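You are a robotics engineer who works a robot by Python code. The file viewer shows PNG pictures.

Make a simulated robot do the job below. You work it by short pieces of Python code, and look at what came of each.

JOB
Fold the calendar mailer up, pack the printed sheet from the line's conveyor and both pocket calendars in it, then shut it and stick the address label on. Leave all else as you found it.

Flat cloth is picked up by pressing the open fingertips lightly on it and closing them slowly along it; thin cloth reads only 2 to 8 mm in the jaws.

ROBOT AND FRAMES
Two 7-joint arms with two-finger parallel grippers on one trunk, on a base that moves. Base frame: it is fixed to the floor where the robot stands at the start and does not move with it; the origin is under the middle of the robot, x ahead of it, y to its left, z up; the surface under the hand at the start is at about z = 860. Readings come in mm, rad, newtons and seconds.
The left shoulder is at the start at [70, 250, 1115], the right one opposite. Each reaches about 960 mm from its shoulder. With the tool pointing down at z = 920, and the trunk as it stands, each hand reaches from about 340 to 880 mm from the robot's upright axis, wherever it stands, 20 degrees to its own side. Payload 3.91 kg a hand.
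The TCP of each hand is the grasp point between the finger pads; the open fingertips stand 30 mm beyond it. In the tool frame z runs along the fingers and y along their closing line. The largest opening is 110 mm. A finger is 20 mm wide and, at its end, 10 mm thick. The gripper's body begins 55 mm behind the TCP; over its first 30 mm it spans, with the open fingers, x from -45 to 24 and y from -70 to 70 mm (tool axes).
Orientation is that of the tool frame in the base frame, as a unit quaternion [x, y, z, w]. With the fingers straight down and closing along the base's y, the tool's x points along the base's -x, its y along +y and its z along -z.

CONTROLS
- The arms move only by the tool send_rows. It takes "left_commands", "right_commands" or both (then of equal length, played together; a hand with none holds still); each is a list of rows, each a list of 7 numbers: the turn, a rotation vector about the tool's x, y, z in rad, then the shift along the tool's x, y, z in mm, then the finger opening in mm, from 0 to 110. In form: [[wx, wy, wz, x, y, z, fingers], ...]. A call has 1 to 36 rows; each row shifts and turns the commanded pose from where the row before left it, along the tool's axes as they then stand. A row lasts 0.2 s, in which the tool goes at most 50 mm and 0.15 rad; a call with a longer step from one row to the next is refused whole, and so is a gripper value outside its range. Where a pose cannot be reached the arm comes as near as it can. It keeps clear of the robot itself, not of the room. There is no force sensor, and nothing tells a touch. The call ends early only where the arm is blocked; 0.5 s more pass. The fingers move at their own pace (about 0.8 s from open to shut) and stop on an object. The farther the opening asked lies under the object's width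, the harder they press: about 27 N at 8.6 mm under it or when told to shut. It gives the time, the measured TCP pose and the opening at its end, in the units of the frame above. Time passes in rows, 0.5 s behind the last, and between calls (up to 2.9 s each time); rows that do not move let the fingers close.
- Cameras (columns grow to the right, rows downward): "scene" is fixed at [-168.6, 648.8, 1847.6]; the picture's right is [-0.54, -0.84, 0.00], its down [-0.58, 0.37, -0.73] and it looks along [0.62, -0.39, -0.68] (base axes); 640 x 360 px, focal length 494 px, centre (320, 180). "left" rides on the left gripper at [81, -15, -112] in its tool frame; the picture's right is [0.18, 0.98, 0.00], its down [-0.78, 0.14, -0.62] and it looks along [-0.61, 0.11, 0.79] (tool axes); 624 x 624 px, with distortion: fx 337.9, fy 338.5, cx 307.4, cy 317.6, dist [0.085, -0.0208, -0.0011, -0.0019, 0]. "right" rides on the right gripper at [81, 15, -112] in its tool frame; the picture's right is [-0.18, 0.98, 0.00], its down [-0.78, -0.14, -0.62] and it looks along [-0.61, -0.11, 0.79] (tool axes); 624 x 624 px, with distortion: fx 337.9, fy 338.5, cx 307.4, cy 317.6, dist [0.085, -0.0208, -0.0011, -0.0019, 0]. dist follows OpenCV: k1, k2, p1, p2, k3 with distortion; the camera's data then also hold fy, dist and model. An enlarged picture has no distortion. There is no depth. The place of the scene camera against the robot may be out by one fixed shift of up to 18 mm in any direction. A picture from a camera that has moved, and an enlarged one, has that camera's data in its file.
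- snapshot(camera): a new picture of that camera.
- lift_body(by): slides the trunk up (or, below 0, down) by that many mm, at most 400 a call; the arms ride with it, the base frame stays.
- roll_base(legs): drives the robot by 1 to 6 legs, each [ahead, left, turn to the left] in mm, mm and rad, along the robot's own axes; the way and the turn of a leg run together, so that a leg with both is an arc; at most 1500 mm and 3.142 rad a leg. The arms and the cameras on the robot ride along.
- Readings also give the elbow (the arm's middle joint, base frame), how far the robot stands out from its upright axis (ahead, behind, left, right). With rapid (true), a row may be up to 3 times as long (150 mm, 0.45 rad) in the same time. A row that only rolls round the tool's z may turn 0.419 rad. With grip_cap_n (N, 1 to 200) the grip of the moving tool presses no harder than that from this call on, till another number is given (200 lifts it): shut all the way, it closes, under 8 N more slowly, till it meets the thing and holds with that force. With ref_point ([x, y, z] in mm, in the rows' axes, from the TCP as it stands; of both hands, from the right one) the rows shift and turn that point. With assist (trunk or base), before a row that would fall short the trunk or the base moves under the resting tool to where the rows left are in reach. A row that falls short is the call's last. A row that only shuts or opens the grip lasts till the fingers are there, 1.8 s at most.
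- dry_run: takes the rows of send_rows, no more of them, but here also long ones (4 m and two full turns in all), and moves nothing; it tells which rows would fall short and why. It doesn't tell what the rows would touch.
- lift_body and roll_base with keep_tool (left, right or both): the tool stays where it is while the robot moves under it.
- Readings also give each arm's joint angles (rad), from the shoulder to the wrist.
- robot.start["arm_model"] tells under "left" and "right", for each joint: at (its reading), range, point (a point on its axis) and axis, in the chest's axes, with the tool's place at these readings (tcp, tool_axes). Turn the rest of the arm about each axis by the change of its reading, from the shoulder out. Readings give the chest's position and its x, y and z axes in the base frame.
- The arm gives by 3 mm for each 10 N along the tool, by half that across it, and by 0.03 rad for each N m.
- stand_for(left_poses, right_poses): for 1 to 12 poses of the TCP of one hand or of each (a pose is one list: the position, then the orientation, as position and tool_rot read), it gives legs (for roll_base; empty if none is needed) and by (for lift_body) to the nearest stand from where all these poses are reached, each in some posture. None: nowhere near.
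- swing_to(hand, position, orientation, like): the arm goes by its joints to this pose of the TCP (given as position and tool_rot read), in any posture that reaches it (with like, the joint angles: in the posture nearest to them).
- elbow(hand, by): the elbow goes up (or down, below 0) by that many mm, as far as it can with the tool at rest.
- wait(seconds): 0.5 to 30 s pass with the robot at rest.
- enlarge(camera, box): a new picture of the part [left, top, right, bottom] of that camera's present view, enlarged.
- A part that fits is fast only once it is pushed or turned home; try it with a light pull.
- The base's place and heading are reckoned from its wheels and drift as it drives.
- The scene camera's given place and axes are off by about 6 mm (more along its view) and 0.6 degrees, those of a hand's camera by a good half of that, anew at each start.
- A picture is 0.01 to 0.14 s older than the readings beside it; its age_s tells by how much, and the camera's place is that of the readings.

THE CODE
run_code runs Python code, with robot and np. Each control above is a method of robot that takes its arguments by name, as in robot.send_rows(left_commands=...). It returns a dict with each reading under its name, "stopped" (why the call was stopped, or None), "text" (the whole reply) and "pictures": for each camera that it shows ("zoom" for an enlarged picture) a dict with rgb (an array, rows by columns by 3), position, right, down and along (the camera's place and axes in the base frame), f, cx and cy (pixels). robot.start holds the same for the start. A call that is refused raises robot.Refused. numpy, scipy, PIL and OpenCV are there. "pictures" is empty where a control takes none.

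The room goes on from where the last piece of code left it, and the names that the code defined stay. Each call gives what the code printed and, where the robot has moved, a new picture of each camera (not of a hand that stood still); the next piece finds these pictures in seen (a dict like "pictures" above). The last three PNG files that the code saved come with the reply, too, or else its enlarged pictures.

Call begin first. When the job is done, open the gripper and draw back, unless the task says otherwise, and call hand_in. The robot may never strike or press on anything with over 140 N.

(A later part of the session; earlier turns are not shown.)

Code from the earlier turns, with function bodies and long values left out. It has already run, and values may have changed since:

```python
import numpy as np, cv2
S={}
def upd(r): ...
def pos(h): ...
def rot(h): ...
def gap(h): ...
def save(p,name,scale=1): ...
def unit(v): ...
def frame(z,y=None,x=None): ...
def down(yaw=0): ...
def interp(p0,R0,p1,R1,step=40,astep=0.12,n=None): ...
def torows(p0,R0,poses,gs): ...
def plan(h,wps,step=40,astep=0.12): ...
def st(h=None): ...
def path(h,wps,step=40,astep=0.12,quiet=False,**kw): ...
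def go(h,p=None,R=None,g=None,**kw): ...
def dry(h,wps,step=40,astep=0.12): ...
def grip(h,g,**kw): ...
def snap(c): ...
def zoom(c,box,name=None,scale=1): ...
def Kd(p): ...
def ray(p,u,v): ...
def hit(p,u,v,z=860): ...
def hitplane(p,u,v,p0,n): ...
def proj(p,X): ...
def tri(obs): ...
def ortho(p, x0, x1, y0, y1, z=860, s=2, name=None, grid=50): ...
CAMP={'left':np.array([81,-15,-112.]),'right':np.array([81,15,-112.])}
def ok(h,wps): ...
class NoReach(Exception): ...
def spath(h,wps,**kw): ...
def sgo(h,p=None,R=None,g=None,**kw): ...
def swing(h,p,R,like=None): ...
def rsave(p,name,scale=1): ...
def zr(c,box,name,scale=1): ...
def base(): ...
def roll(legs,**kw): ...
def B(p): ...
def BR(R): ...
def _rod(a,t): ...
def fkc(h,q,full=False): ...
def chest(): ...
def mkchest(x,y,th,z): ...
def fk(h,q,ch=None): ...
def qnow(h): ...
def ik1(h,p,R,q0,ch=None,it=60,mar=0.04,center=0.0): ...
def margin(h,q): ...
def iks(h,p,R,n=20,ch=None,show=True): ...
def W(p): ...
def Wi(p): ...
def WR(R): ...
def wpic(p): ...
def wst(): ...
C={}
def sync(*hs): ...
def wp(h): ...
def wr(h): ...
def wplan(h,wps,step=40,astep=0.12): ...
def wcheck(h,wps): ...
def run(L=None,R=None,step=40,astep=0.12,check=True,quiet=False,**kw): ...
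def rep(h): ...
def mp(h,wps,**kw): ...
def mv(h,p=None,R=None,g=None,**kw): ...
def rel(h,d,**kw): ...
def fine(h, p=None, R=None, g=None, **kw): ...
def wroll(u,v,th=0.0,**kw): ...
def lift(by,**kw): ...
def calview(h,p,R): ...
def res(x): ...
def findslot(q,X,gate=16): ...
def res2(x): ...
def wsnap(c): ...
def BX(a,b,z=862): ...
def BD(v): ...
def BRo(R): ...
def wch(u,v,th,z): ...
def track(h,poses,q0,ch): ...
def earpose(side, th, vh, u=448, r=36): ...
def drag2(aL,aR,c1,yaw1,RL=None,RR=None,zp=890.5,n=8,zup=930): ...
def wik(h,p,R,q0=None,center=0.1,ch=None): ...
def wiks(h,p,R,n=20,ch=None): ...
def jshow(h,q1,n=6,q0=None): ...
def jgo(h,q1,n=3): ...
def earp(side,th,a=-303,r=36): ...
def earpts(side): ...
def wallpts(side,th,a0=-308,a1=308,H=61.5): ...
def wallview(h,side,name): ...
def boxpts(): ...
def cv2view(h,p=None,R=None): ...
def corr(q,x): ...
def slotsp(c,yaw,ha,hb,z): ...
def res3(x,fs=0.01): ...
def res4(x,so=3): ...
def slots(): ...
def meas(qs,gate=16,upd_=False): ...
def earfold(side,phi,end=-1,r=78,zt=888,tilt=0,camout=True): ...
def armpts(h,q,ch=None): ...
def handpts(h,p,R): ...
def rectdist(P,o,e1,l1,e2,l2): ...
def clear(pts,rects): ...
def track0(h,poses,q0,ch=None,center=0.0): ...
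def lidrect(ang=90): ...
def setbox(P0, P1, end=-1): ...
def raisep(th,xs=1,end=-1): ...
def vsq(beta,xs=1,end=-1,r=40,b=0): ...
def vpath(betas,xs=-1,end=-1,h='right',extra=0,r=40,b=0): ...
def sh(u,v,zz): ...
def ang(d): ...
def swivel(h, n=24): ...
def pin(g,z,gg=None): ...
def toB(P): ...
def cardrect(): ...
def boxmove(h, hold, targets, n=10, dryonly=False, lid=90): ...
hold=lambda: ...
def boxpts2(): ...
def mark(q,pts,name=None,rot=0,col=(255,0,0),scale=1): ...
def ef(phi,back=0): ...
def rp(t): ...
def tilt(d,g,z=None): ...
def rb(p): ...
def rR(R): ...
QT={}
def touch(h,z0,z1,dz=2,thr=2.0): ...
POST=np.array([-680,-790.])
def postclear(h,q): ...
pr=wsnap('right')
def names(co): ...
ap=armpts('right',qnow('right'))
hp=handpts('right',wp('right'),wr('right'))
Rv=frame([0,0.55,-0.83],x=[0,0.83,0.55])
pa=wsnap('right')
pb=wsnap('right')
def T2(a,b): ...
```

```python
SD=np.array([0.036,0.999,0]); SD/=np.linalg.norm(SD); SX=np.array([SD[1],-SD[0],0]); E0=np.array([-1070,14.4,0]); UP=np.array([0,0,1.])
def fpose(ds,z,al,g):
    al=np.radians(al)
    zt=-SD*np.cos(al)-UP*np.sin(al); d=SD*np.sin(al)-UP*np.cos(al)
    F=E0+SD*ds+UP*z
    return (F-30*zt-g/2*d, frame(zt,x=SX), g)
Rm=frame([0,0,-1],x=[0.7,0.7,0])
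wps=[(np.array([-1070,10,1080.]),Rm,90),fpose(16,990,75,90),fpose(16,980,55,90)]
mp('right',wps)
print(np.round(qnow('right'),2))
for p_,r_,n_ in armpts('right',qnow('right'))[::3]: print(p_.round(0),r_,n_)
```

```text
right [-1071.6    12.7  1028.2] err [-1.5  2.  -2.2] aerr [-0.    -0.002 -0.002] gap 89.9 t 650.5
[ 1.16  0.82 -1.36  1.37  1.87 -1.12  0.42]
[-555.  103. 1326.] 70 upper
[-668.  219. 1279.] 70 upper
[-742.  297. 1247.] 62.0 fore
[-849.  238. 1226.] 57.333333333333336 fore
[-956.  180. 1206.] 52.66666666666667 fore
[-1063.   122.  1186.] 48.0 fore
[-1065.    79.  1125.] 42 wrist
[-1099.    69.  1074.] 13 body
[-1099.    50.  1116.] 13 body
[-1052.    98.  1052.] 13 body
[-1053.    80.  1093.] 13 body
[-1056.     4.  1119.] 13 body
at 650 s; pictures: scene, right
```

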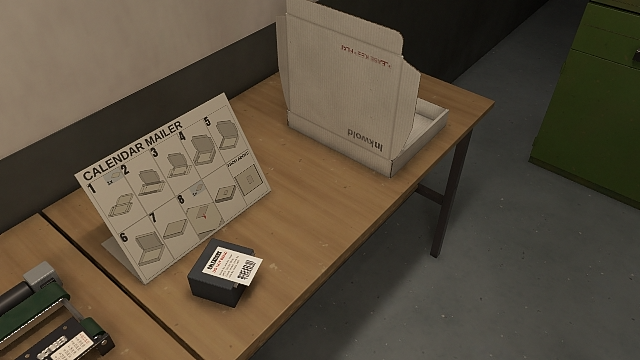

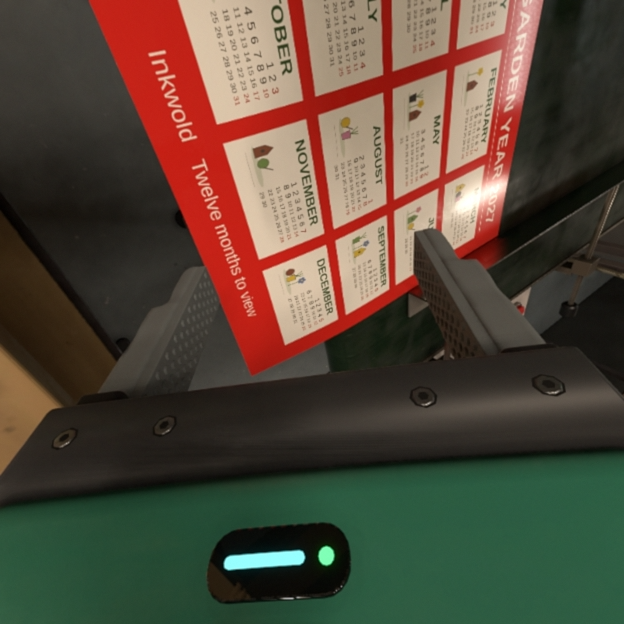

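```python
q=qnow('right')
for P in [fpose(16,872,55,90),fpose(-30,864,35,60)]:
    o=track0('right',[(P[0],P[1])],q); print(o)
mp('right',[fpose(16,872,55,90)],step=25)
print(np.round(qnow('right'),2))
print(min((p_[2]-r_,n_,tuple(p_.round(0))) for p_,r_,n_ in armpts('right',qnow('right')) if n_ in('upper','fore')))
```

```text
[(array([ 1.025,  0.713, -1.383,  1.18 ,  1.875, -1.018,  0.248]), np.float64(0.001045687435481968), 2.1017435080078363e-06)]
[(array([ 0.875,  0.644, -1.209,  0.999,  2.2  , -1.069, -0.104]), np.float64(0.1661523564215101), 0.00033309279508287064)]
right [-1072.7    12.6   920.8] err [-2.6  1.8 -1.6] aerr [ 0.002 -0.002  0.   ] gap 89.9 t 652.6
[ 1.02  0.72 -1.38  1.18  1.87 -1.02  0.25]
(np.float64(1030.7739623276664), 'fore', (np.float64(-1064.0), np.float64(122.0), np.float64(1079.0)))
at 653 s; pictures: scene, right
```

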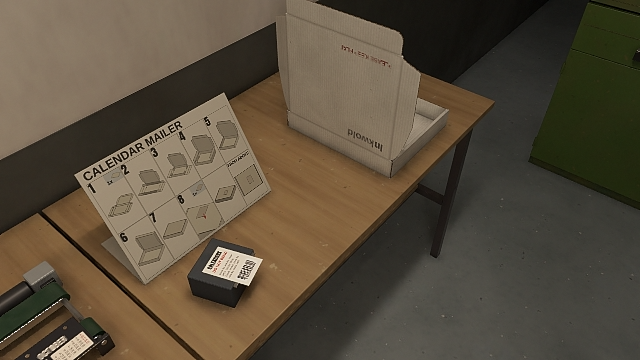

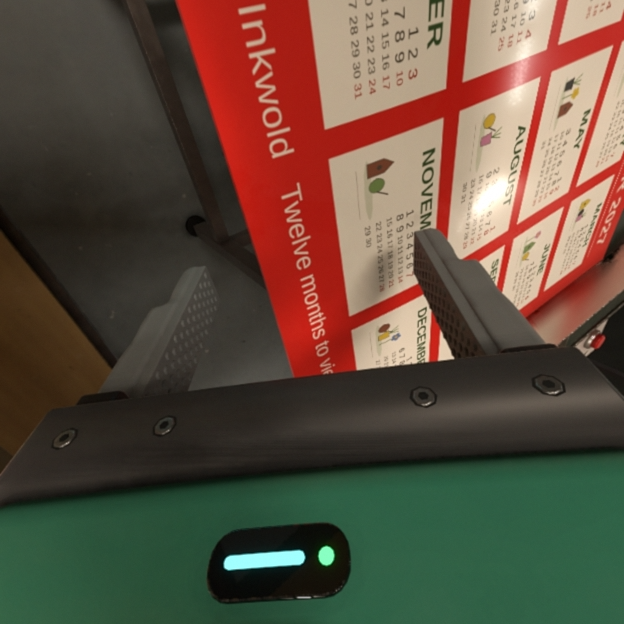

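```python
mp('right',[fpose(-6,864,43,76),fpose(-32,862,35,66)],step=12)
print(np.round(qnow('right'),2))
p=wsnap('right')
mark(p,[E0+UP*892, E0+UP*862-SD*32],'m.png')
```

```text
right [-1072.5   -10.1   905.6] err [-1.6  1.9 -0.6] aerr [0.002 0.006 0.001] gap 65.7 t 654.0
[ 0.86  0.64 -1.16  1.01  2.16 -1.08 -0.09]
at 654 s; pictures: scene, right, m.png
```

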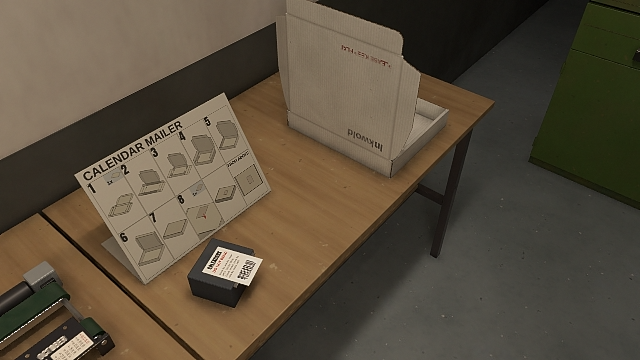

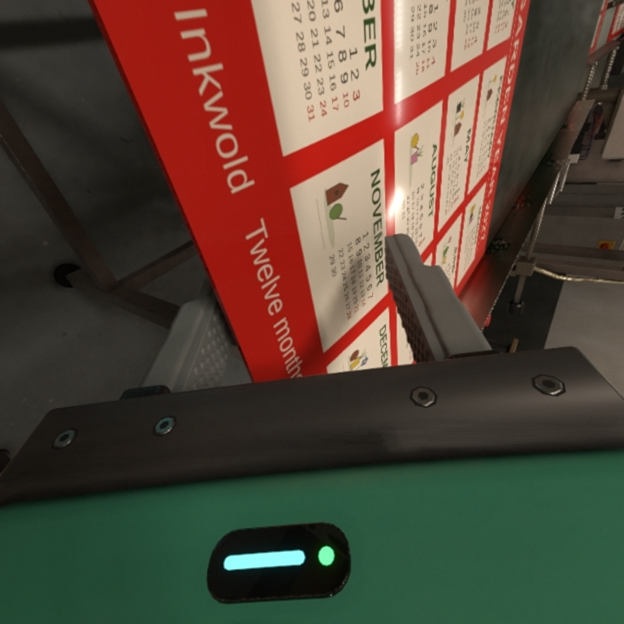

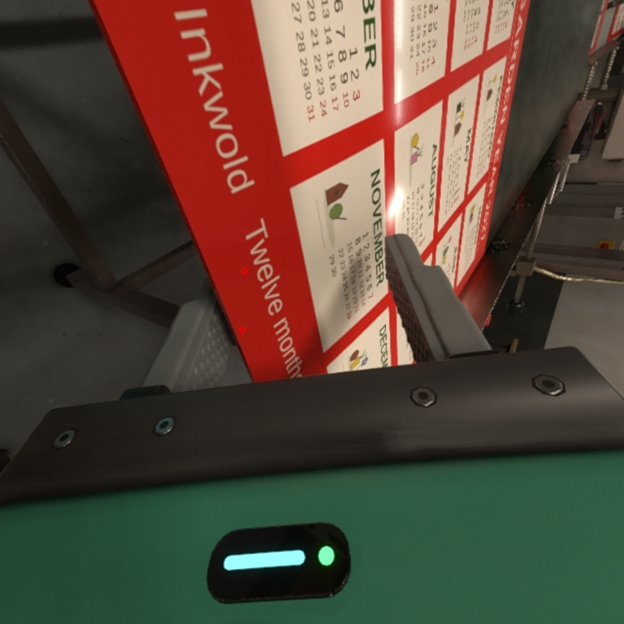

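```python
mp('right',[fpose(-36,885,33,66),fpose(-42,925,32,66)],step=8)
pl=wsnap('left'); save(pl,'l.png')
```

```text
right [-1070.8   -18.8   968.8] err [ 0.4  0.8 -0.1] aerr [ 0.004 -0.002  0.003] gap 65.8 t 656.7
at 657 s; pictures: scene, right, l.png
```

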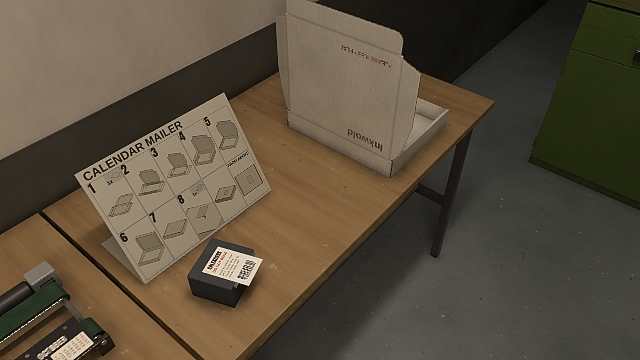

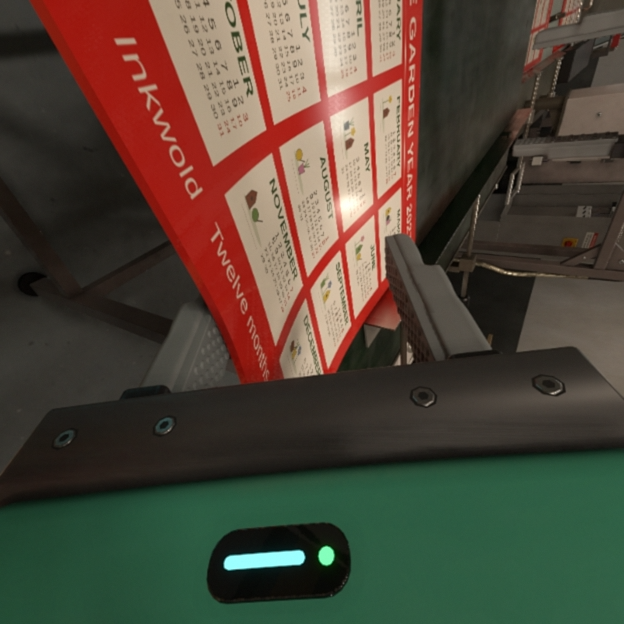

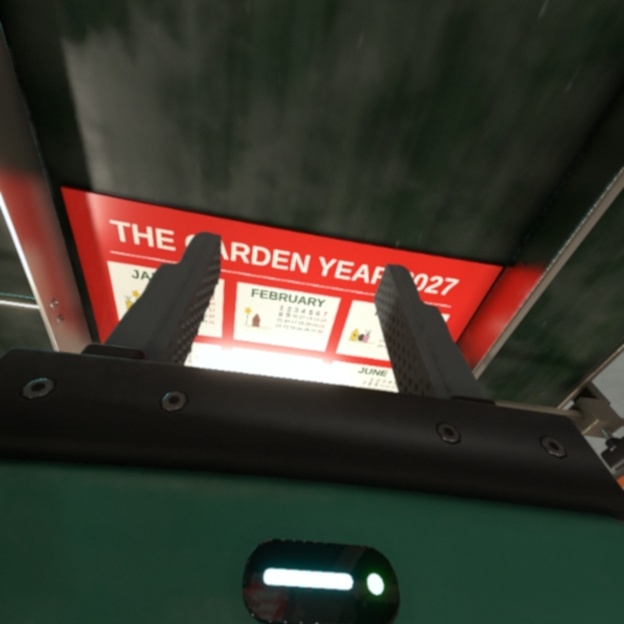

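```python
mp('right',[fpose(-44,930,30,50),fpose(-45,935,29,34),fpose(-46,938,28,18),fpose(-46,940,28,8)],step=6)
P=fpose(-46,940,28,3)
mv('right',P[0],P[1],8)
mv('right',g=0)
print(gap('right'))
```

```text
right [-1072.     -6.2   955.2] err [-1.2  0.8 -2.4] aerr [ 0.003 -0.009  0.003] gap 7.5 t 658.0
right [-1072.     -5.3   953.4] err [-1.3  0.5 -2. ] aerr [ 0.003 -0.009  0.003] gap 7.5 t 658.6
right [-1072.1    -5.1   953.3] err [-1.3  0.7 -2.1] aerr [-0.    -0.004  0.003] gap 2.8 t 659.2
2.8
at 659 s; pictures: scene, right
```

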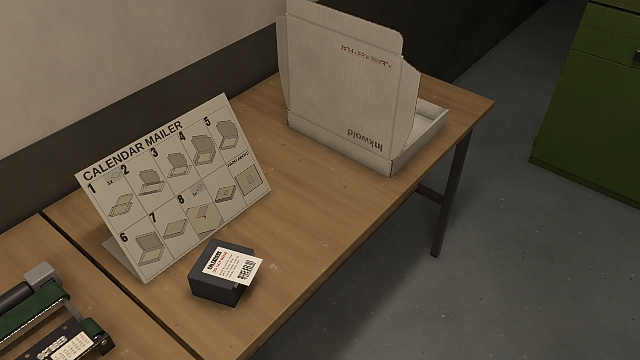

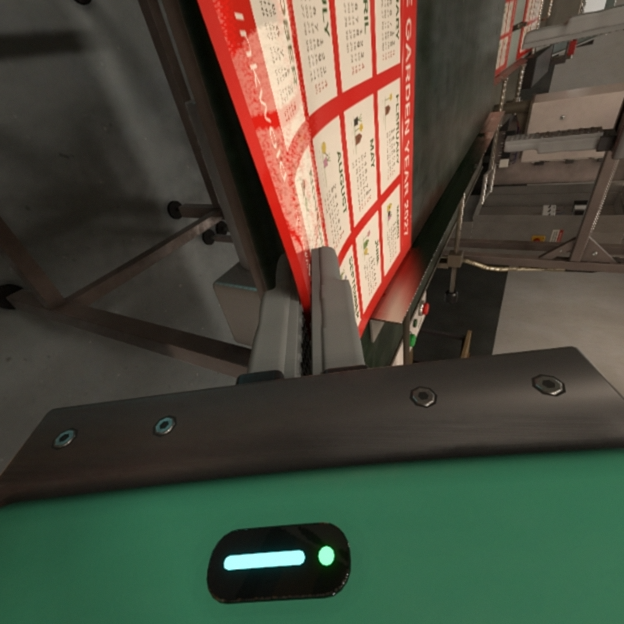

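```python
sync('left')
Rl=frame([-0.55,0.65,-0.5],x=[-0.32,0.38,0.86])
wps=[(np.array([-1060,-400,1120.]),None,70),(np.array([-960,-470,1200.]),Rl,70)]
wps[0]=(wps[0][0],C['left'][1] if isinstance(C['left'],(tuple,list)) else wr('left'),70)
print(type(C['left']))
try:
    mp('left',wps)
except Exception as e: print('ERR',e)
print(np.round(qnow('left'),2))
```

```text
<class 'tuple'>
STOPPED: stopped in row 11 (left hand): the arm was blocked; the commanded pose is now the measured one
!! ['stopped in row 11 (left hand): the arm was blocked; the commanded pose is now the measured one']
ERR 
[ 1.59  0.74 -1.69  1.86  1.2  -1.32 -1.03]
at 664 s; pictures: scene, left
```

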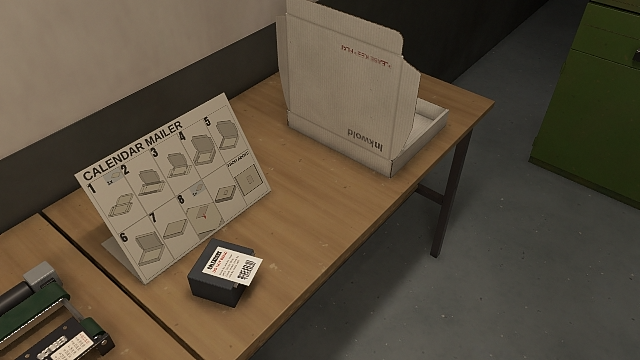

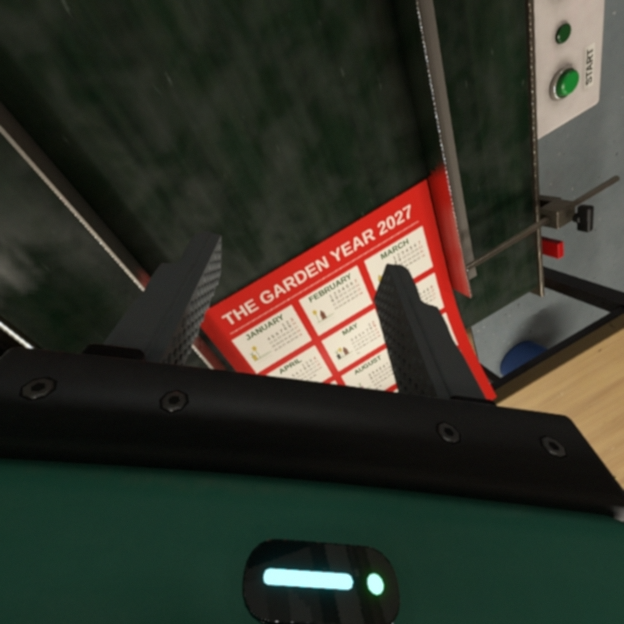

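```python
wst()
print(POST)
print(postclear('left',qnow('left')))
for p_,r_,n_ in armpts('left',qnow('left'))[:16:2]: print(p_.round(0),round(r_),n_)
print(S.get('text','')[:1500] if 'text' in S else S.keys())
```

```text
left [-1034.083  -419.743  1142.9  ] z [-0.357 -0.015 -0.934] y [-0.75   0.6    0.277] gap 69.7 q [ 1.587  0.735 -1.691  1.855  1.204 -1.323 -1.033]
right [-1071.948    -5.333   953.3  ] z [-0.026 -0.881 -0.473] y [-0.018 -0.473  0.881] gap 2.8 q [ 0.864  0.696 -1.129  1.077  2.281 -1.122 -0.101]
base [-401.819 -233.781] -3.135878958637635 chest z 1358.8
[-680. -790.]
(9, 'upper')
[-565. -555. 1361.] 70 upper
[-652. -627. 1362.] 70 upper
[-738. -698. 1362.] 70 upper
[-782. -734. 1363.] 62 fore
[-821. -662. 1354.] 59 fore
[-861. -591. 1345.] 56 fore
[-901. -520. 1335.] 53 fore
[-941. -448. 1326.] 50 fore
dict_keys(['stopped', 'clock', 'left_position', 'left_tool_rot', 'left_finger_gap', 'left_joint angles', 'left_elbow', 'right_position', 'right_tool_rot', 'right_finger_gap', 'right_joint angles', 'right_elbow', 'trunk travel left (down, up)', 'robot x, y, heading', 'stands out', 'chest position', 'chest axes', 'arm_model', 'left hand out of reach, approached as far as the arm can', "left joints allow a turn about the tool's z of", "right joints allow a turn about the tool's z of", 'right hand out of reach, approached as far as the arm can', 'stopped in leg 1', 'stopped in row 11 (left hand)'])
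at 664 s; pictures: none, as the robot has not moved
```

```python
r=robot.elbow(hand='left',by=-270); upd(r); print(r['text'][:600])
sync('left'); wst()
print(postclear('left',qnow('left')))
pr=wsnap('right'); save(pr,'r.png')
```

```text
clock: 666.2
left_position: [-854.2, -713.1, 1142.1]
left_tool_rot: [-0.573, 0.8, 0.05, -0.172]
left_finger_gap: 69.7
left_joint angles: [0.754, 0.354, -0.524, 1.854, 0.529, -1.991, -1.58]
left_elbow: [-513.8, -814.8, 1098.1]
right_position: [-1018.8, -333.7, 953.5]
right_tool_rot: [0.849, 0.119, 0.072, 0.51]
right_finger_gap: 2.8
right_joint angles: [0.862, 0.696, -1.127, 1.077, 2.279, -1.122, -0.101]
right_elbow: [-767.6, 22.3, 1158.8]
trunk travel left (down, up): [-794.0, 146.0]
robot x, y, heading: [-310.7, -345.8, -2.824]
stands out: [711.0, 290.0, 457.0, 575.0]
chest position: [-318.0, 
left [-1031.805  -416.59   1142.1  ] z [-0.352 -0.009 -0.936] y [-0.752  0.598  0.277] gap 69.7 q [ 0.754  0.354 -0.524  1.854  0.529 -1.991 -1.58 ]
right [-1072.047    -4.986   953.5  ] z [-0.029 -0.882 -0.47 ] y [-0.016 -0.469  0.883] gap 2.8 q [ 0.862  0.696 -1.127  1.077  2.279 -1.122 -0.101]
base [-401.819 -233.781] -3.135878958637635 chest z 1359.1
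(91, 'upper')
at 666 s; pictures: scene, r.png
```

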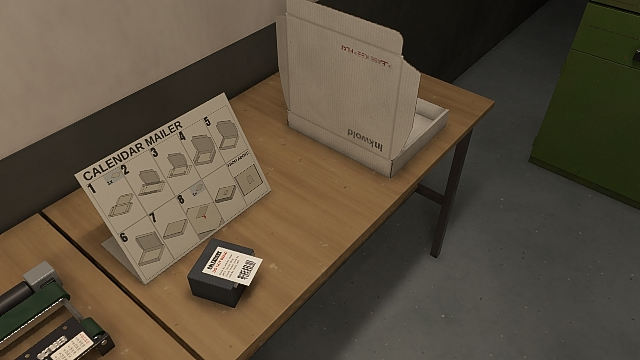

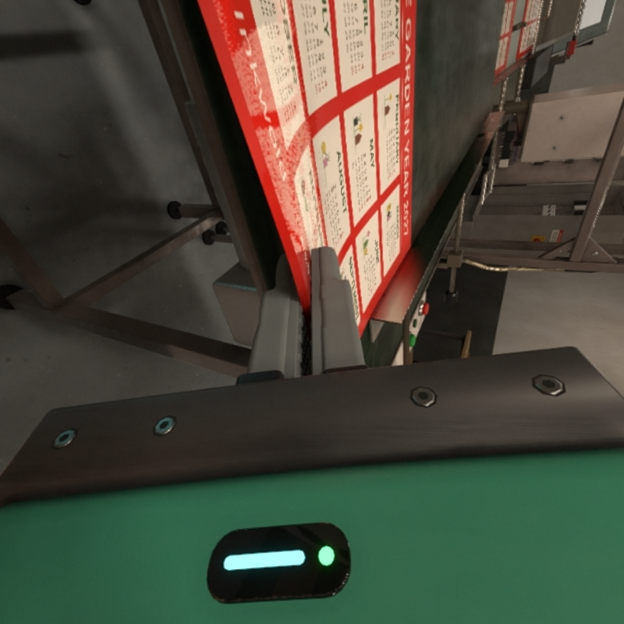

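```python
q0=qnow('left'); q1=QT['left']
for t in np.linspace(0,1,9):
    q=q0+(q1-q0)*t
    ap=armpts('left',q)
    print(round(t,2),postclear('left',q),'low',round(min(p_[2]-r_ for p_,r_,n_ in ap)),'tcp',Wi(fk('left',q)[0]).round(0),'elbow',ap[6][0].round(0))
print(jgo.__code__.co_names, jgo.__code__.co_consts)
zoom('right',[440,0,624,184],'z.png')
```

```text
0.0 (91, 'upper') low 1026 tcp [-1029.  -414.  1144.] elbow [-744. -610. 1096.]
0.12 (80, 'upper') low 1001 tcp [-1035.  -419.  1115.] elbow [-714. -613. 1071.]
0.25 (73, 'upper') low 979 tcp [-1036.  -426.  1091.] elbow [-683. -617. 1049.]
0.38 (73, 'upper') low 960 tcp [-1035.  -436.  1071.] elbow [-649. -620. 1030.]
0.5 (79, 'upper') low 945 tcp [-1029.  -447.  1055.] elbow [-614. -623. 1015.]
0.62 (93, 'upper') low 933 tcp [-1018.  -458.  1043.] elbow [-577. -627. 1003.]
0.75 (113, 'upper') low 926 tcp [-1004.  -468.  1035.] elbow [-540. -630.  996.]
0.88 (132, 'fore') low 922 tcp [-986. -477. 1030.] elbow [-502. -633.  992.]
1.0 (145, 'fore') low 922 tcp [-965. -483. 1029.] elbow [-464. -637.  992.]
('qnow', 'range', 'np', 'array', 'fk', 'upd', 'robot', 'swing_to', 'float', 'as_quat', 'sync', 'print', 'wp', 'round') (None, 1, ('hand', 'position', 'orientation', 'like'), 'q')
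at 666 s; pictures: z.png
```

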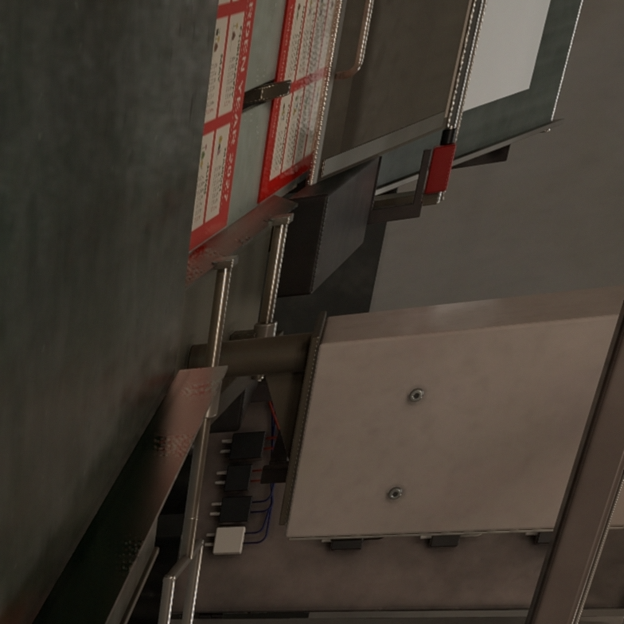

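```python
wps=[fpose(-50,990,38,3),fpose(-75,1060,52,3),fpose(-110,1130,62,3),fpose(-150,1200,68,3),fpose(-170,1250,70,3)]
o=track0('right',[(w[0],w[1]) for w in wps],qnow('right'))
for q,e,a in o: print(q.round(2),round(e,1),armpts('right',q)[6][0].round(0))
wps=[(w[0],w[1],0) for w in wps]
mp('right',wps[:3],step=14)
pl=wsnap('left'); save(pl,'l.png')
```

```text
[ 1.01  0.77 -1.24  1.26  2.12 -1.06  0.17] 0.0 [-734.  284. 1202.]
[ 1.24  0.76 -1.38  1.43  1.9  -1.11  0.54] 0.0 [-764.  283. 1264.]
[ 1.43  0.68 -1.44  1.48  1.8  -1.25  0.78] 0.0 [-797.  256. 1316.]
[ 1.57  0.56 -1.46  1.45  1.79 -1.38  0.91] 0.1 [-824.  217. 1361.]
[ 1.65  0.5  -1.44  1.4   1.81 -1.46  0.96] 0.0 [-835.  194. 1391.]
right [-1072.9   -83.4  1154.6] err [ 0.6 -0.6 -2.6] aerr [-0.002  0.004  0.002] gap 2.8 t 670.0
at 670 s; pictures: scene, right, l.png
```

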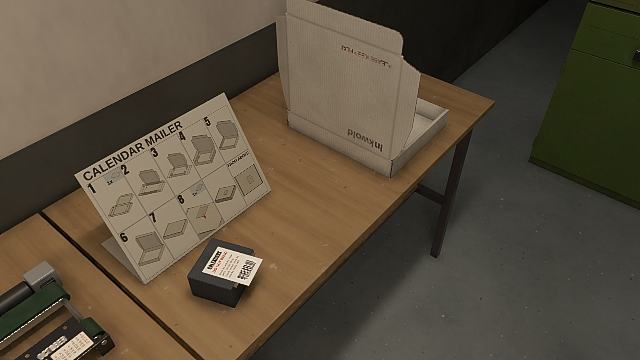

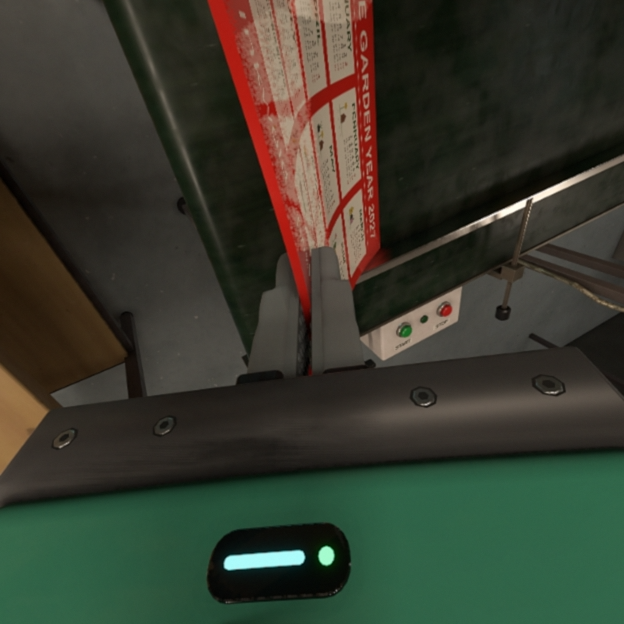

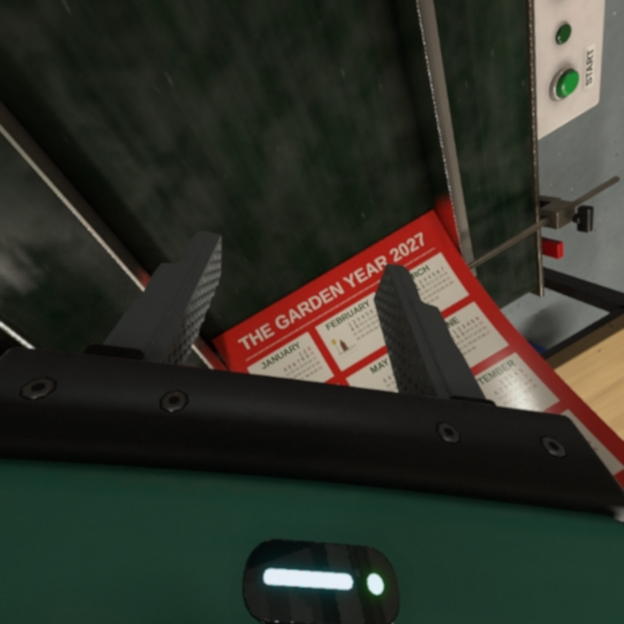

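```python
mp('right',wps[3:],step=14)
lift(130)
sync('left','right'); wst()
pl=wsnap('left'); save(pl,'l.png')
pr=wsnap('right'); save(pr,'r.png')
```

```text
right [-1076.4  -146.9  1275.8] err [-0.6 -0.3 -2.9] aerr [-0.     0.     0.003] gap 2.8 t 673.1
chest z 1483.0
left [-1034.347  -418.607  1270.7  ] z [-0.357 -0.015 -0.934] y [-0.75   0.6    0.277] gap 69.7 q [ 0.764  0.356 -0.524  1.859  0.532 -2.004 -1.576]
right [-1075.671  -147.236  1404.1  ] z [-0.012 -0.342 -0.94 ] y [-0.031 -0.939  0.342] gap 2.8 q [ 1.656  0.515 -1.433  1.417  1.817 -1.471  0.96 ]
base [-401.724 -233.811] -3.135878958637635 chest z 1483.0
at 676 s; pictures: scene, right, left, l.png, r.png
```

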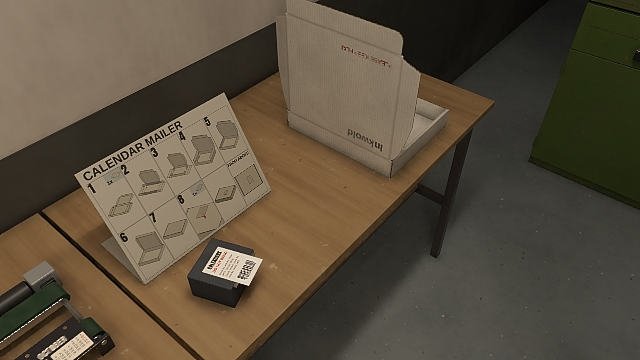

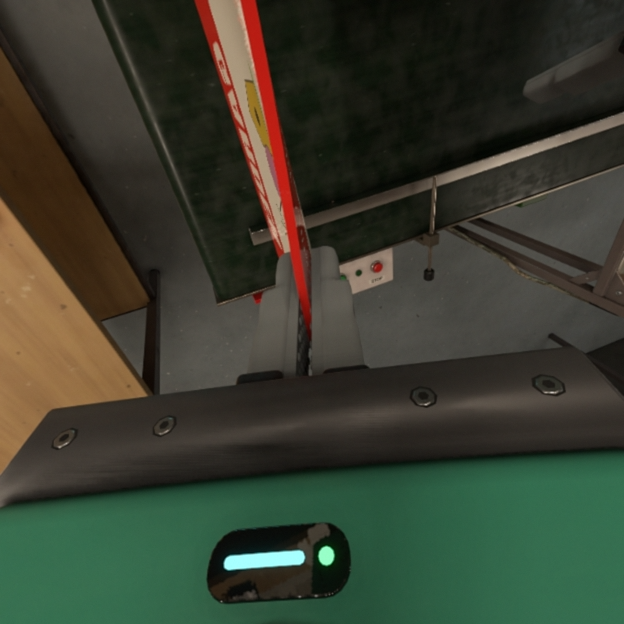

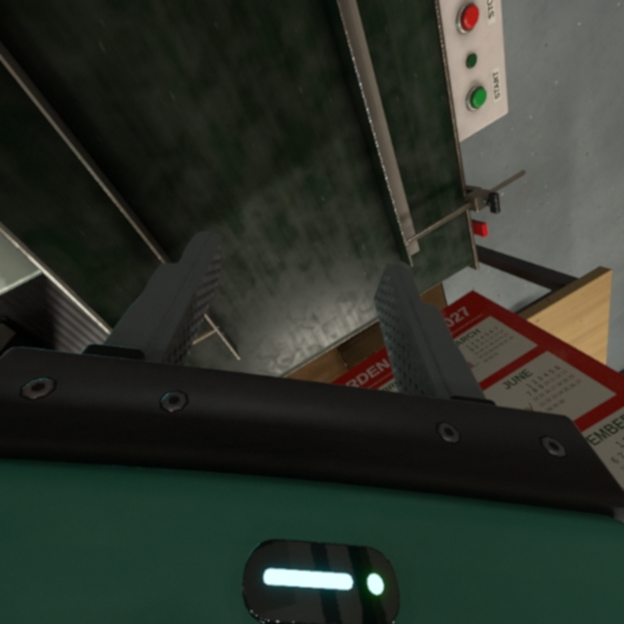

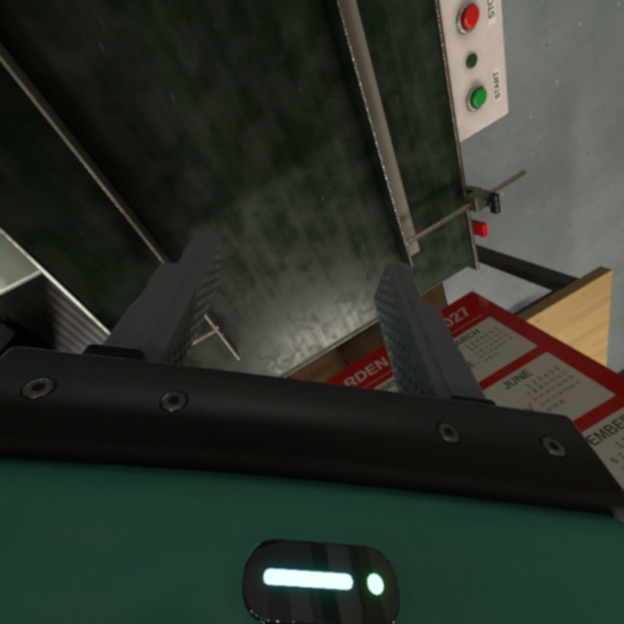

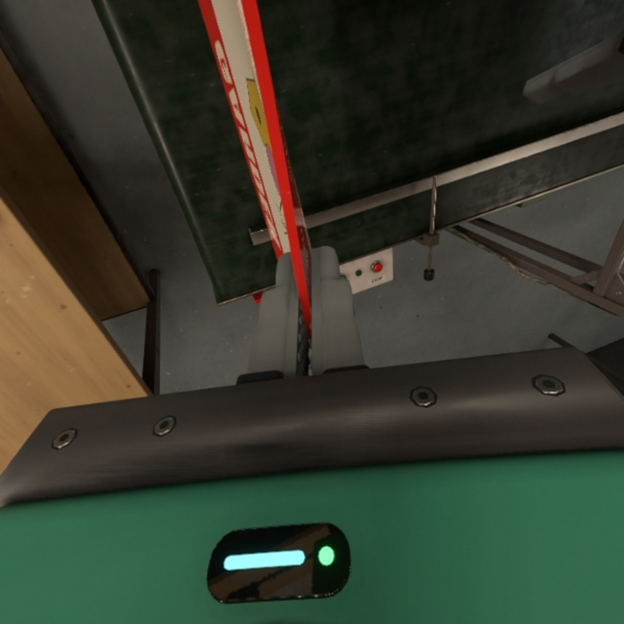

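```python
mv('right',np.array([-1010,-130,1485.]),None,0,step=15)
print(np.round(qnow('right'),2))
roll([[-175,0,0]])
wst(); print(postclear('left',qnow('left')), S['stands out'])
pr=wsnap('right'); save(pr,'r.png')
```

```text
right [-1010.9  -130.3  1487.1] err [-0.9 -0.3  2.1] aerr [0. 0. 0.] gap 2.8 t 679.7
[ 1.78  0.61 -1.37  1.59  1.92 -1.57  1.09]
base [-143.4   -290.8     -2.822] t 681.4
left [-864.335 -418.574 1269.1  ] z [-0.351 -0.015 -0.936] y [-0.753  0.599  0.272] gap 69.7 q [ 0.771  0.353 -0.524  1.854  0.534 -2.007 -1.578]
right [-847.064 -130.685 1484.3  ] z [-0.006 -0.341 -0.94 ] y [-0.036 -0.939  0.341] gap 2.8 q [ 1.772  0.604 -1.374  1.587  1.913 -1.567  1.089]
base [-225.713 -232.769] -3.133878958637635 chest z 1479.9
(105, 'upper') [686.0, 290.0, 457.0, 540.0]
at 682 s; pictures: scene, right, left, r.png
```

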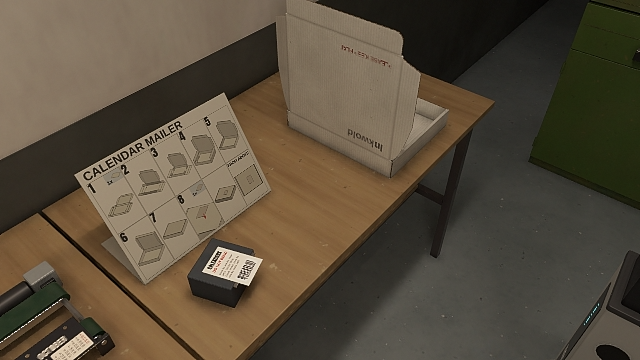

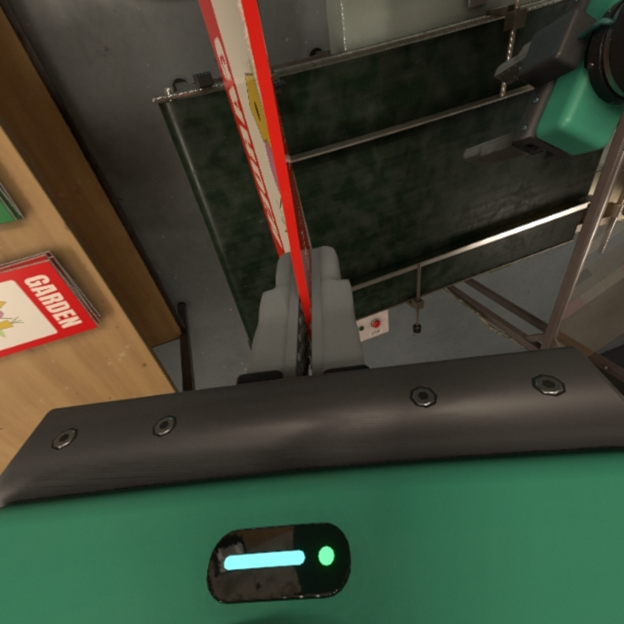

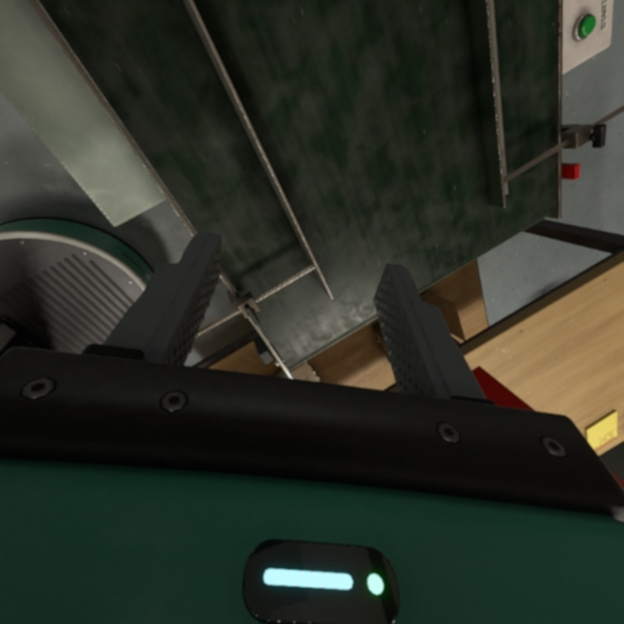

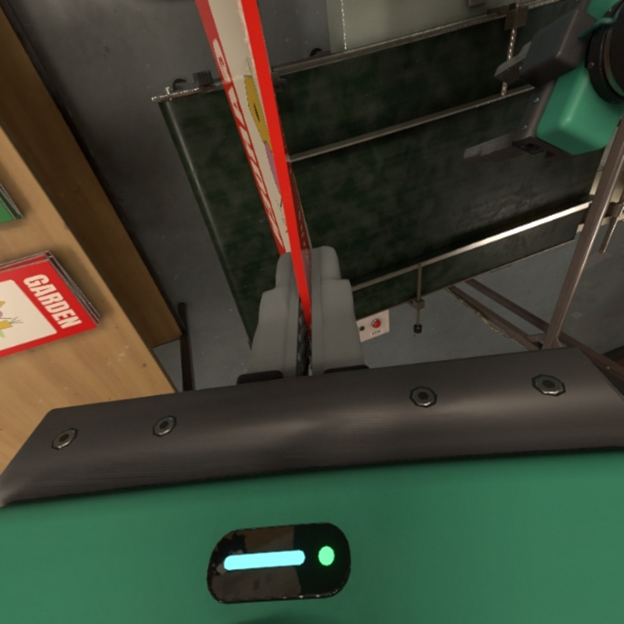

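```python
def pathchk(h,q1,n=9,rects=None):
    q0=qnow(h)
    for t in np.linspace(0,1,n):
        q=q0+(q1-q0)*t
        ap=armpts(h,q)
        print(round(t,2),postclear(h,q),'low',round(min(p_[2]-r_ for p_,r_,n_ in ap)),'tcp',Wi(fk(h,q)[0]).round(0),'elbow',ap[6][0].round(0), clear(ap,rects) if rects else '')
pathchk('left',QT['left'])
```

```text
0.0 (105, 'upper') low 1150 tcp [-860. -417. 1271.] elbow [-578. -612. 1220.] 
0.12 (119, 'upper') low 1124 tcp [-866. -422. 1241.] elbow [-549. -615. 1194.] 
0.25 (137, 'upper') low 1101 tcp [-868. -429. 1215.] elbow [-517. -619. 1171.] 
0.38 (159, 'upper') low 1081 tcp [-866. -439. 1194.] elbow [-482. -622. 1151.] 
0.5 (176, 'fore') low 1065 tcp [-860. -450. 1177.] elbow [-446. -626. 1135.] 
0.62 (190, 'fore') low 1054 tcp [-850. -461. 1164.] elbow [-409. -629. 1124.] 
0.75 (202, 'fore') low 1046 tcp [-835. -471. 1155.] elbow [-371. -632. 1116.] 
0.88 (213, 'fore') low 1042 tcp [-817. -480. 1150.] elbow [-332. -636. 1112.] 
1.0 (205, 'body') low 1043 tcp [-794. -485. 1148.] elbow [-293. -639. 1113.]
at 682 s; pictures: none, as the robot has not moved
```

```python
jgo('left',QT['left'],n=3)
print(S['stands out'])
roll([[0,40,-0.5],[0,0,-1.07]])
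wst(); print(S['stands out'])
```

```text
left [-791.2 -484.9 1151.5] q [ 0.115  0.749 -0.639  2.133 -0.38  -0.935 -2.005]
[663.0, 290.0, 598.0, 540.0]
base [-144.    -331.2      1.901] t 692.7
left [-496.074  286.647 1150.   ] z [-0.018  0.944 -0.331] y [ 1.     0.019 -0.   ] gap 69.7 q [ 0.115  0.749 -0.639  2.135 -0.379 -0.939 -2.004]
right [-142.299  341.751 1486.6  ] z [-0.342  0.008 -0.94 ] y [-0.94   0.019  0.342] gap 2.8 q [ 1.772  0.604 -1.374  1.587  1.911 -1.567  1.087]
base [-238.681 -271.036] 1.5891210413623649 chest z 1480.3
[662.0, 290.0, 597.0, 541.0]
at 693 s; pictures: scene, right, left
```

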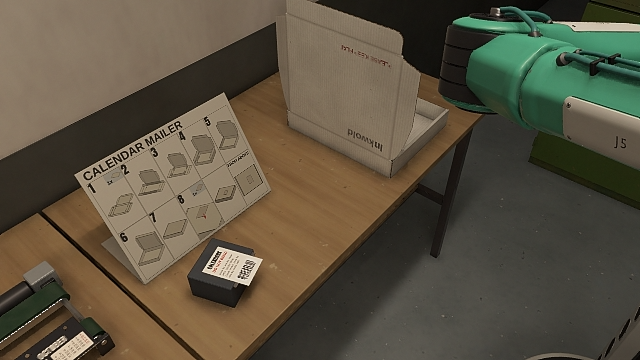

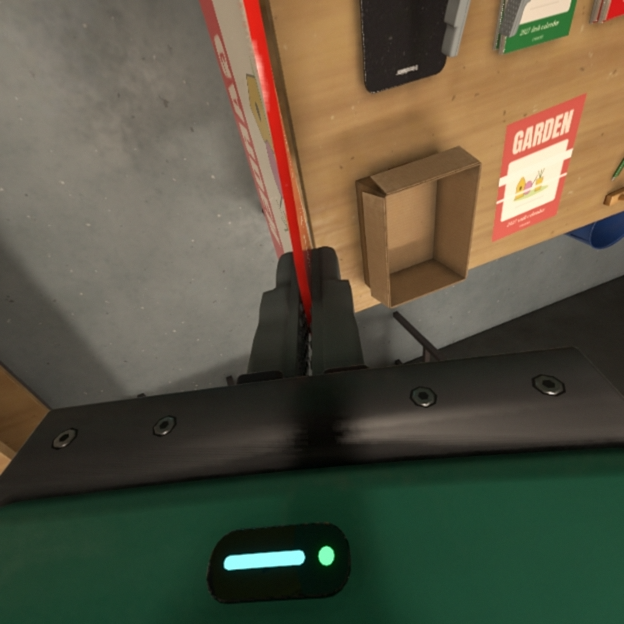

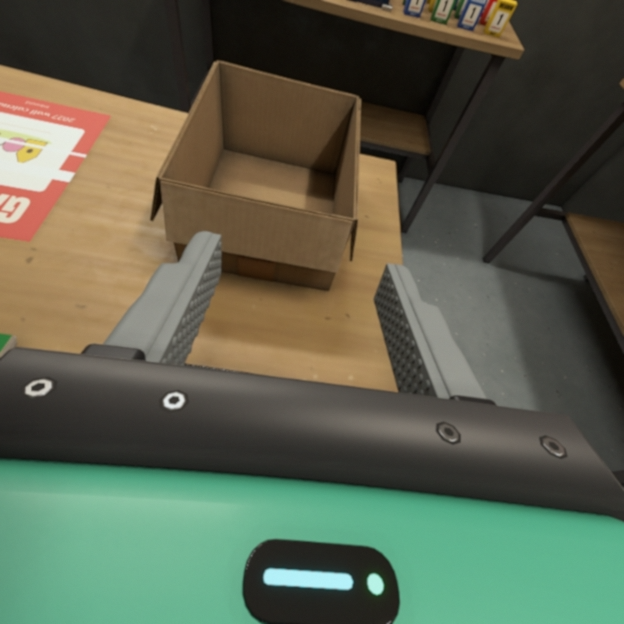

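```python
sync('left','right')
def lay_R(al,yaw=0):
    al=np.radians(al); y=np.radians(yaw)
    f=np.array([np.cos(y),np.sin(y),0]); l=np.array([-np.sin(y),np.cos(y),0])
    return frame(f*np.cos(al)-UP*np.sin(al),x=l)
print(rb([600,-190,1420]), rR(lay_R(70)).as_matrix().round(2), wr('right').as_matrix().round(2))
wps=[(rb([605,-150,1450]),rR(lay_R(70,45)),0),(rb([600,-190,1410]),rR(lay_R(68,0)),0)]
o=track0('right',[(w[0],w[1]) for w in wps],qnow('right'))
for q,e,a in o: print(q.round(2),round(e,1),round(a,3),armpts('right',q)[6][0].round(0))
print(S['left_elbow'],Wi(S['left_elbow']))
```

```text
[ -59.707  332.344 1420.   ] [[-1.   -0.02 -0.01]
 [-0.02  0.94  0.34]
 [ 0.    0.34 -0.94]] [[-0.02 -0.94 -0.34]
 [-1.    0.02  0.01]
 [-0.    0.34 -0.94]]
[ 1.81  0.74 -1.5   1.79  1.7  -1.43  1.86] 0.0 0.0 [ 261.  109. 1554.]
[ 1.84  0.78 -1.62  1.92  1.45 -1.48  2.72] 0.0 0.0 [ 273.   98. 1558.]
[-670.1, -382.0, 1185.4] [-754.989 -157.953 1185.4  ]
at 693 s; pictures: none, as the robot has not moved
```

```python
def tip_pose(u,v,z,al,yaw=0):
    R=lay_R(al,yaw); return (np.array([u,v,z])-30*R.as_matrix()[:,2],R)
qs=o[-1][0]
seq=[tip_pose(720,-443,1300,68),tip_pose(850,-443,1230,70),tip_pose(780,-443,1130,60),tip_pose(700,-443,1040,45),tip_pose(640,-443,950,35),tip_pose(615,-443,925,35),tip_pose(570,-443,960,35)]
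for (bu,bv,cz) in [(100,-250,1400),(100,-250,1250),(100,-150,1300),(100,-330,1300)]:
    ch=wch(bu,bv,0,cz); print(bu,bv,cz)
    for q,e,a in track0('right',seq,qs,ch):
        ap=armpts('right',q,ch)
        print('  ',q.round(2),round(e,1),round(a,3),ap[6][0].round(0),clear(ap,[lidrect()]))
```

```text
100 -250 1400
Traceback (most recent call last):
  File "code133", line 9, in <module>
    print('  ',q.round(2),round(e,1),round(a,3),ap[6][0].round(0),clear(ap,[lidrect()]))
                                                                  ~~~~~^^^^^^^^^^^^^^^^
TypeError: rectdist() missing 3 required positional arguments: 'l1', 'e2', and 'l2'
at 693 s; pictures: none, as the robot has not moved
```

```python
print(lidrect()); print(cardrect())
for (bu,bv,cz) in [(100,-250,1400),(100,-250,1250),(100,-150,1300),(100,-330,1300)]:
    ch=wch(bu,bv,0,cz); print(bu,bv,cz)
    for q,e,a in track0('right',seq,qs,ch):
        ap=armpts('right',q,ch)
        print('  ',q.round(2),round(e,1),round(a,3),ap[6][0].round(0),clear(ap,lidrect()))
```

```text
[(array([ 990.932, -273.793,  985.   ]), array([-1.  , -0.02,  0.  ]), 492, array([-0.,  0.,  1.]), 270), (array([ 936.943, -274.878,  925.   ]), array([-1.  , -0.02,  0.  ]), 384, array([-0.,  0.,  1.]), 385)]
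[(array([785., -22., 860.]), array([0., 1., 0.]), 435, array([0.483, 0.   , 0.876]), 335)]
100 -250 1400
   [ 1.83  0.78 -1.63  1.91  1.44 -1.47  2.71] 0.1 0.0 [ 463. -769. 1476.] (127, 'cam')
   [ 1.69  0.59 -1.67  1.44  1.41 -1.33  2.45] 0.0 0.0 [ 515. -707. 1440.] (74, 'cam')
   [ 1.57  0.73 -1.79  1.82  1.02 -1.15  2.82] 0.0 0.0 [ 485. -754. 1398.] (45, 'cam')
   [ 0.93  0.83 -1.42  2.07  0.28 -1.27  2.95] 0.1 0.0 [ 404. -784. 1234.] (42, 'cam')
   [ 0.38  0.78 -1.16  2.05 -0.29 -1.16  2.96] 0.0 0.0 [ 293. -770. 1128.] (41, 'cam')
   [ 0.26  0.76 -1.1   2.03 -0.38 -1.12  2.96] 0.0 0.0 [ 261. -765. 1111.] (40, 'cam')
   [ 0.2   0.82 -1.11  2.2  -0.41 -1.23  2.95] 0.0 0.0 [ 242. -781. 1121.] (54, 'cam')
100 -250 1250
   [ 2.03  0.71 -1.52  1.73  1.65 -1.66  2.59] 0.0 0.0 [ 457. -747. 1392.] (127, 'cam')
   [ 1.88  0.54 -1.59  1.33  1.55 -1.53  2.36] 0.0 0.0 [ 511. -690. 1357.] (74, 'cam')
   [ 1.79  0.75 -1.67  1.82  1.27 -1.33  2.7 ] 0.1 0.0 [ 475. -758. 1315.] (45, 'cam')
   [ 1.35  0.88 -1.49  2.22  0.64 -1.41  2.96] 0.2 0.0 [ 437. -798. 1194.] (42, 'cam')
   [ 0.77  0.89 -1.29  2.34  0.03 -1.43  2.96] 0.0 0.0 [ 364. -801. 1063.] (41, 'cam')
   [ 0.64  0.89 -1.27  2.36 -0.08 -1.43  2.96] 0.0 0.0 [ 339. -801. 1041.] (40, 'cam')
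   [ 0.64  0.9  -1.28  2.47 -0.08 -1.55  2.96] 14.3 0.007 [ 338. -802. 1043.] (45, 'cam')
100 -150 1300
   [ 1.97  0.94 -1.56  1.81  1.59 -1.6   2.44] 0.0 0.0 [ 406. -713. 1399.] (127, 'cam')
   [ 1.82  0.73 -1.62  1.39  1.52 -1.45  2.23] 0.0 0.0 [ 476. -653. 1377.] (74, 'cam')
   [ 1.71  0.95 -1.7   1.84  1.22 -1.22  2.54] 0.1 0.0 [ 420. -716. 1332.] (45, 'cam')
   [ 1.5   1.13 -1.81  2.2   0.57 -1.08  2.96] 0.0 0.0 [ 363. -754. 1282.] (42, 'cam')
   [ 0.49  1.13 -1.1   2.26 -0.03 -1.08  2.96] 0.0 0.0 [ 271. -755. 1140.] (41, 'cam')
   [ 0.3   1.11 -0.99  2.27 -0.14 -1.06  2.96] 0.0 0.0 [ 242. -752. 1120.] (40, 'cam')
   [ 0.17  1.19 -0.89  2.43 -0.15 -1.14  2.96] 0.0 0.0 [ 216. -766. 1140.] (54, 'cam')
100 -330 1300
   [ 1.96  0.56 -1.54  1.75  1.58 -1.6   2.76] 0.0 0.0 [ 496. -778. 1434.] (127, 'cam')
   [ 1.81  0.41 -1.61  1.33  1.5  -1.47  2.49] 0.0 0.0 [ 538. -724. 1390.] (74, 'cam')
   [ 1.73  0.57 -1.72  1.78  1.18 -1.31  2.86] 0.1 0.0 [ 518. -780. 1352.] (45, 'cam')
   [ 1.09  0.64 -1.35  2.13  0.44 -1.57  2.94] 0.1 0.0 [ 472. -804. 1151.] (42, 'cam')
   [ 0.69  0.64 -1.34  2.19 -0.12 -1.51  2.96] 0.1 0.0 [ 390. -806. 1048.] (41, 'cam')
   [ 0.59  0.64 -1.33  2.2  -0.22 -1.5   2.96] 0.0 0.0 [ 362. -806. 1027.] (40, 'cam')
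   [ 0.57  0.65 -1.35  2.35 -0.25 -1.65  2.94] 0.0 0.0 [ 357. -807. 1024.] (54, 'cam')
at 693 s; pictures: none, as the robot has not moved
```

```python
mp('right',wps,step=15,astep=0.05)
print(np.round(qnow('right'),2))
r=robot.elbow(hand='left',by=-100); upd(r); sync('left')
print(S['stands out'], Wi(S['left_elbow']))
roll([[-30,0,0],[0,0,-1.589]])
wst()
```

```text
right [ -61.7  331.9 1409.5] err [-2.  -0.5 -0.5] aerr [ 0.001 -0.005  0.   ] gap 2.8 t 701.4
[ 1.82  0.78 -1.6   1.94  1.44 -1.5   2.73]
[630.0, 290.0, 377.0, 589.0] [-554.589 -240.95  1088.4  ]
base [-132.3   -362.4      0.303] t 707.9
left [ 326.175  -57.878 1151.1  ] z [ 0.944 -0.009 -0.33 ] y [-0.009 -1.     0.   ] gap 69.7 q [-0.133  0.171 -0.113  2.133 -0.11  -0.763 -2.873]
right [ 358.743 -496.218 1408.7  ] z [ 0.373 -0.003 -0.928] y [ 0.928 -0.005  0.373] gap 2.8 q [ 1.82   0.787 -1.595  1.941  1.435 -1.492  2.728]
base [-237.119 -304.321] -0.00887895863763516 chest z 1480.8
at 708 s; pictures: scene, right, left
```

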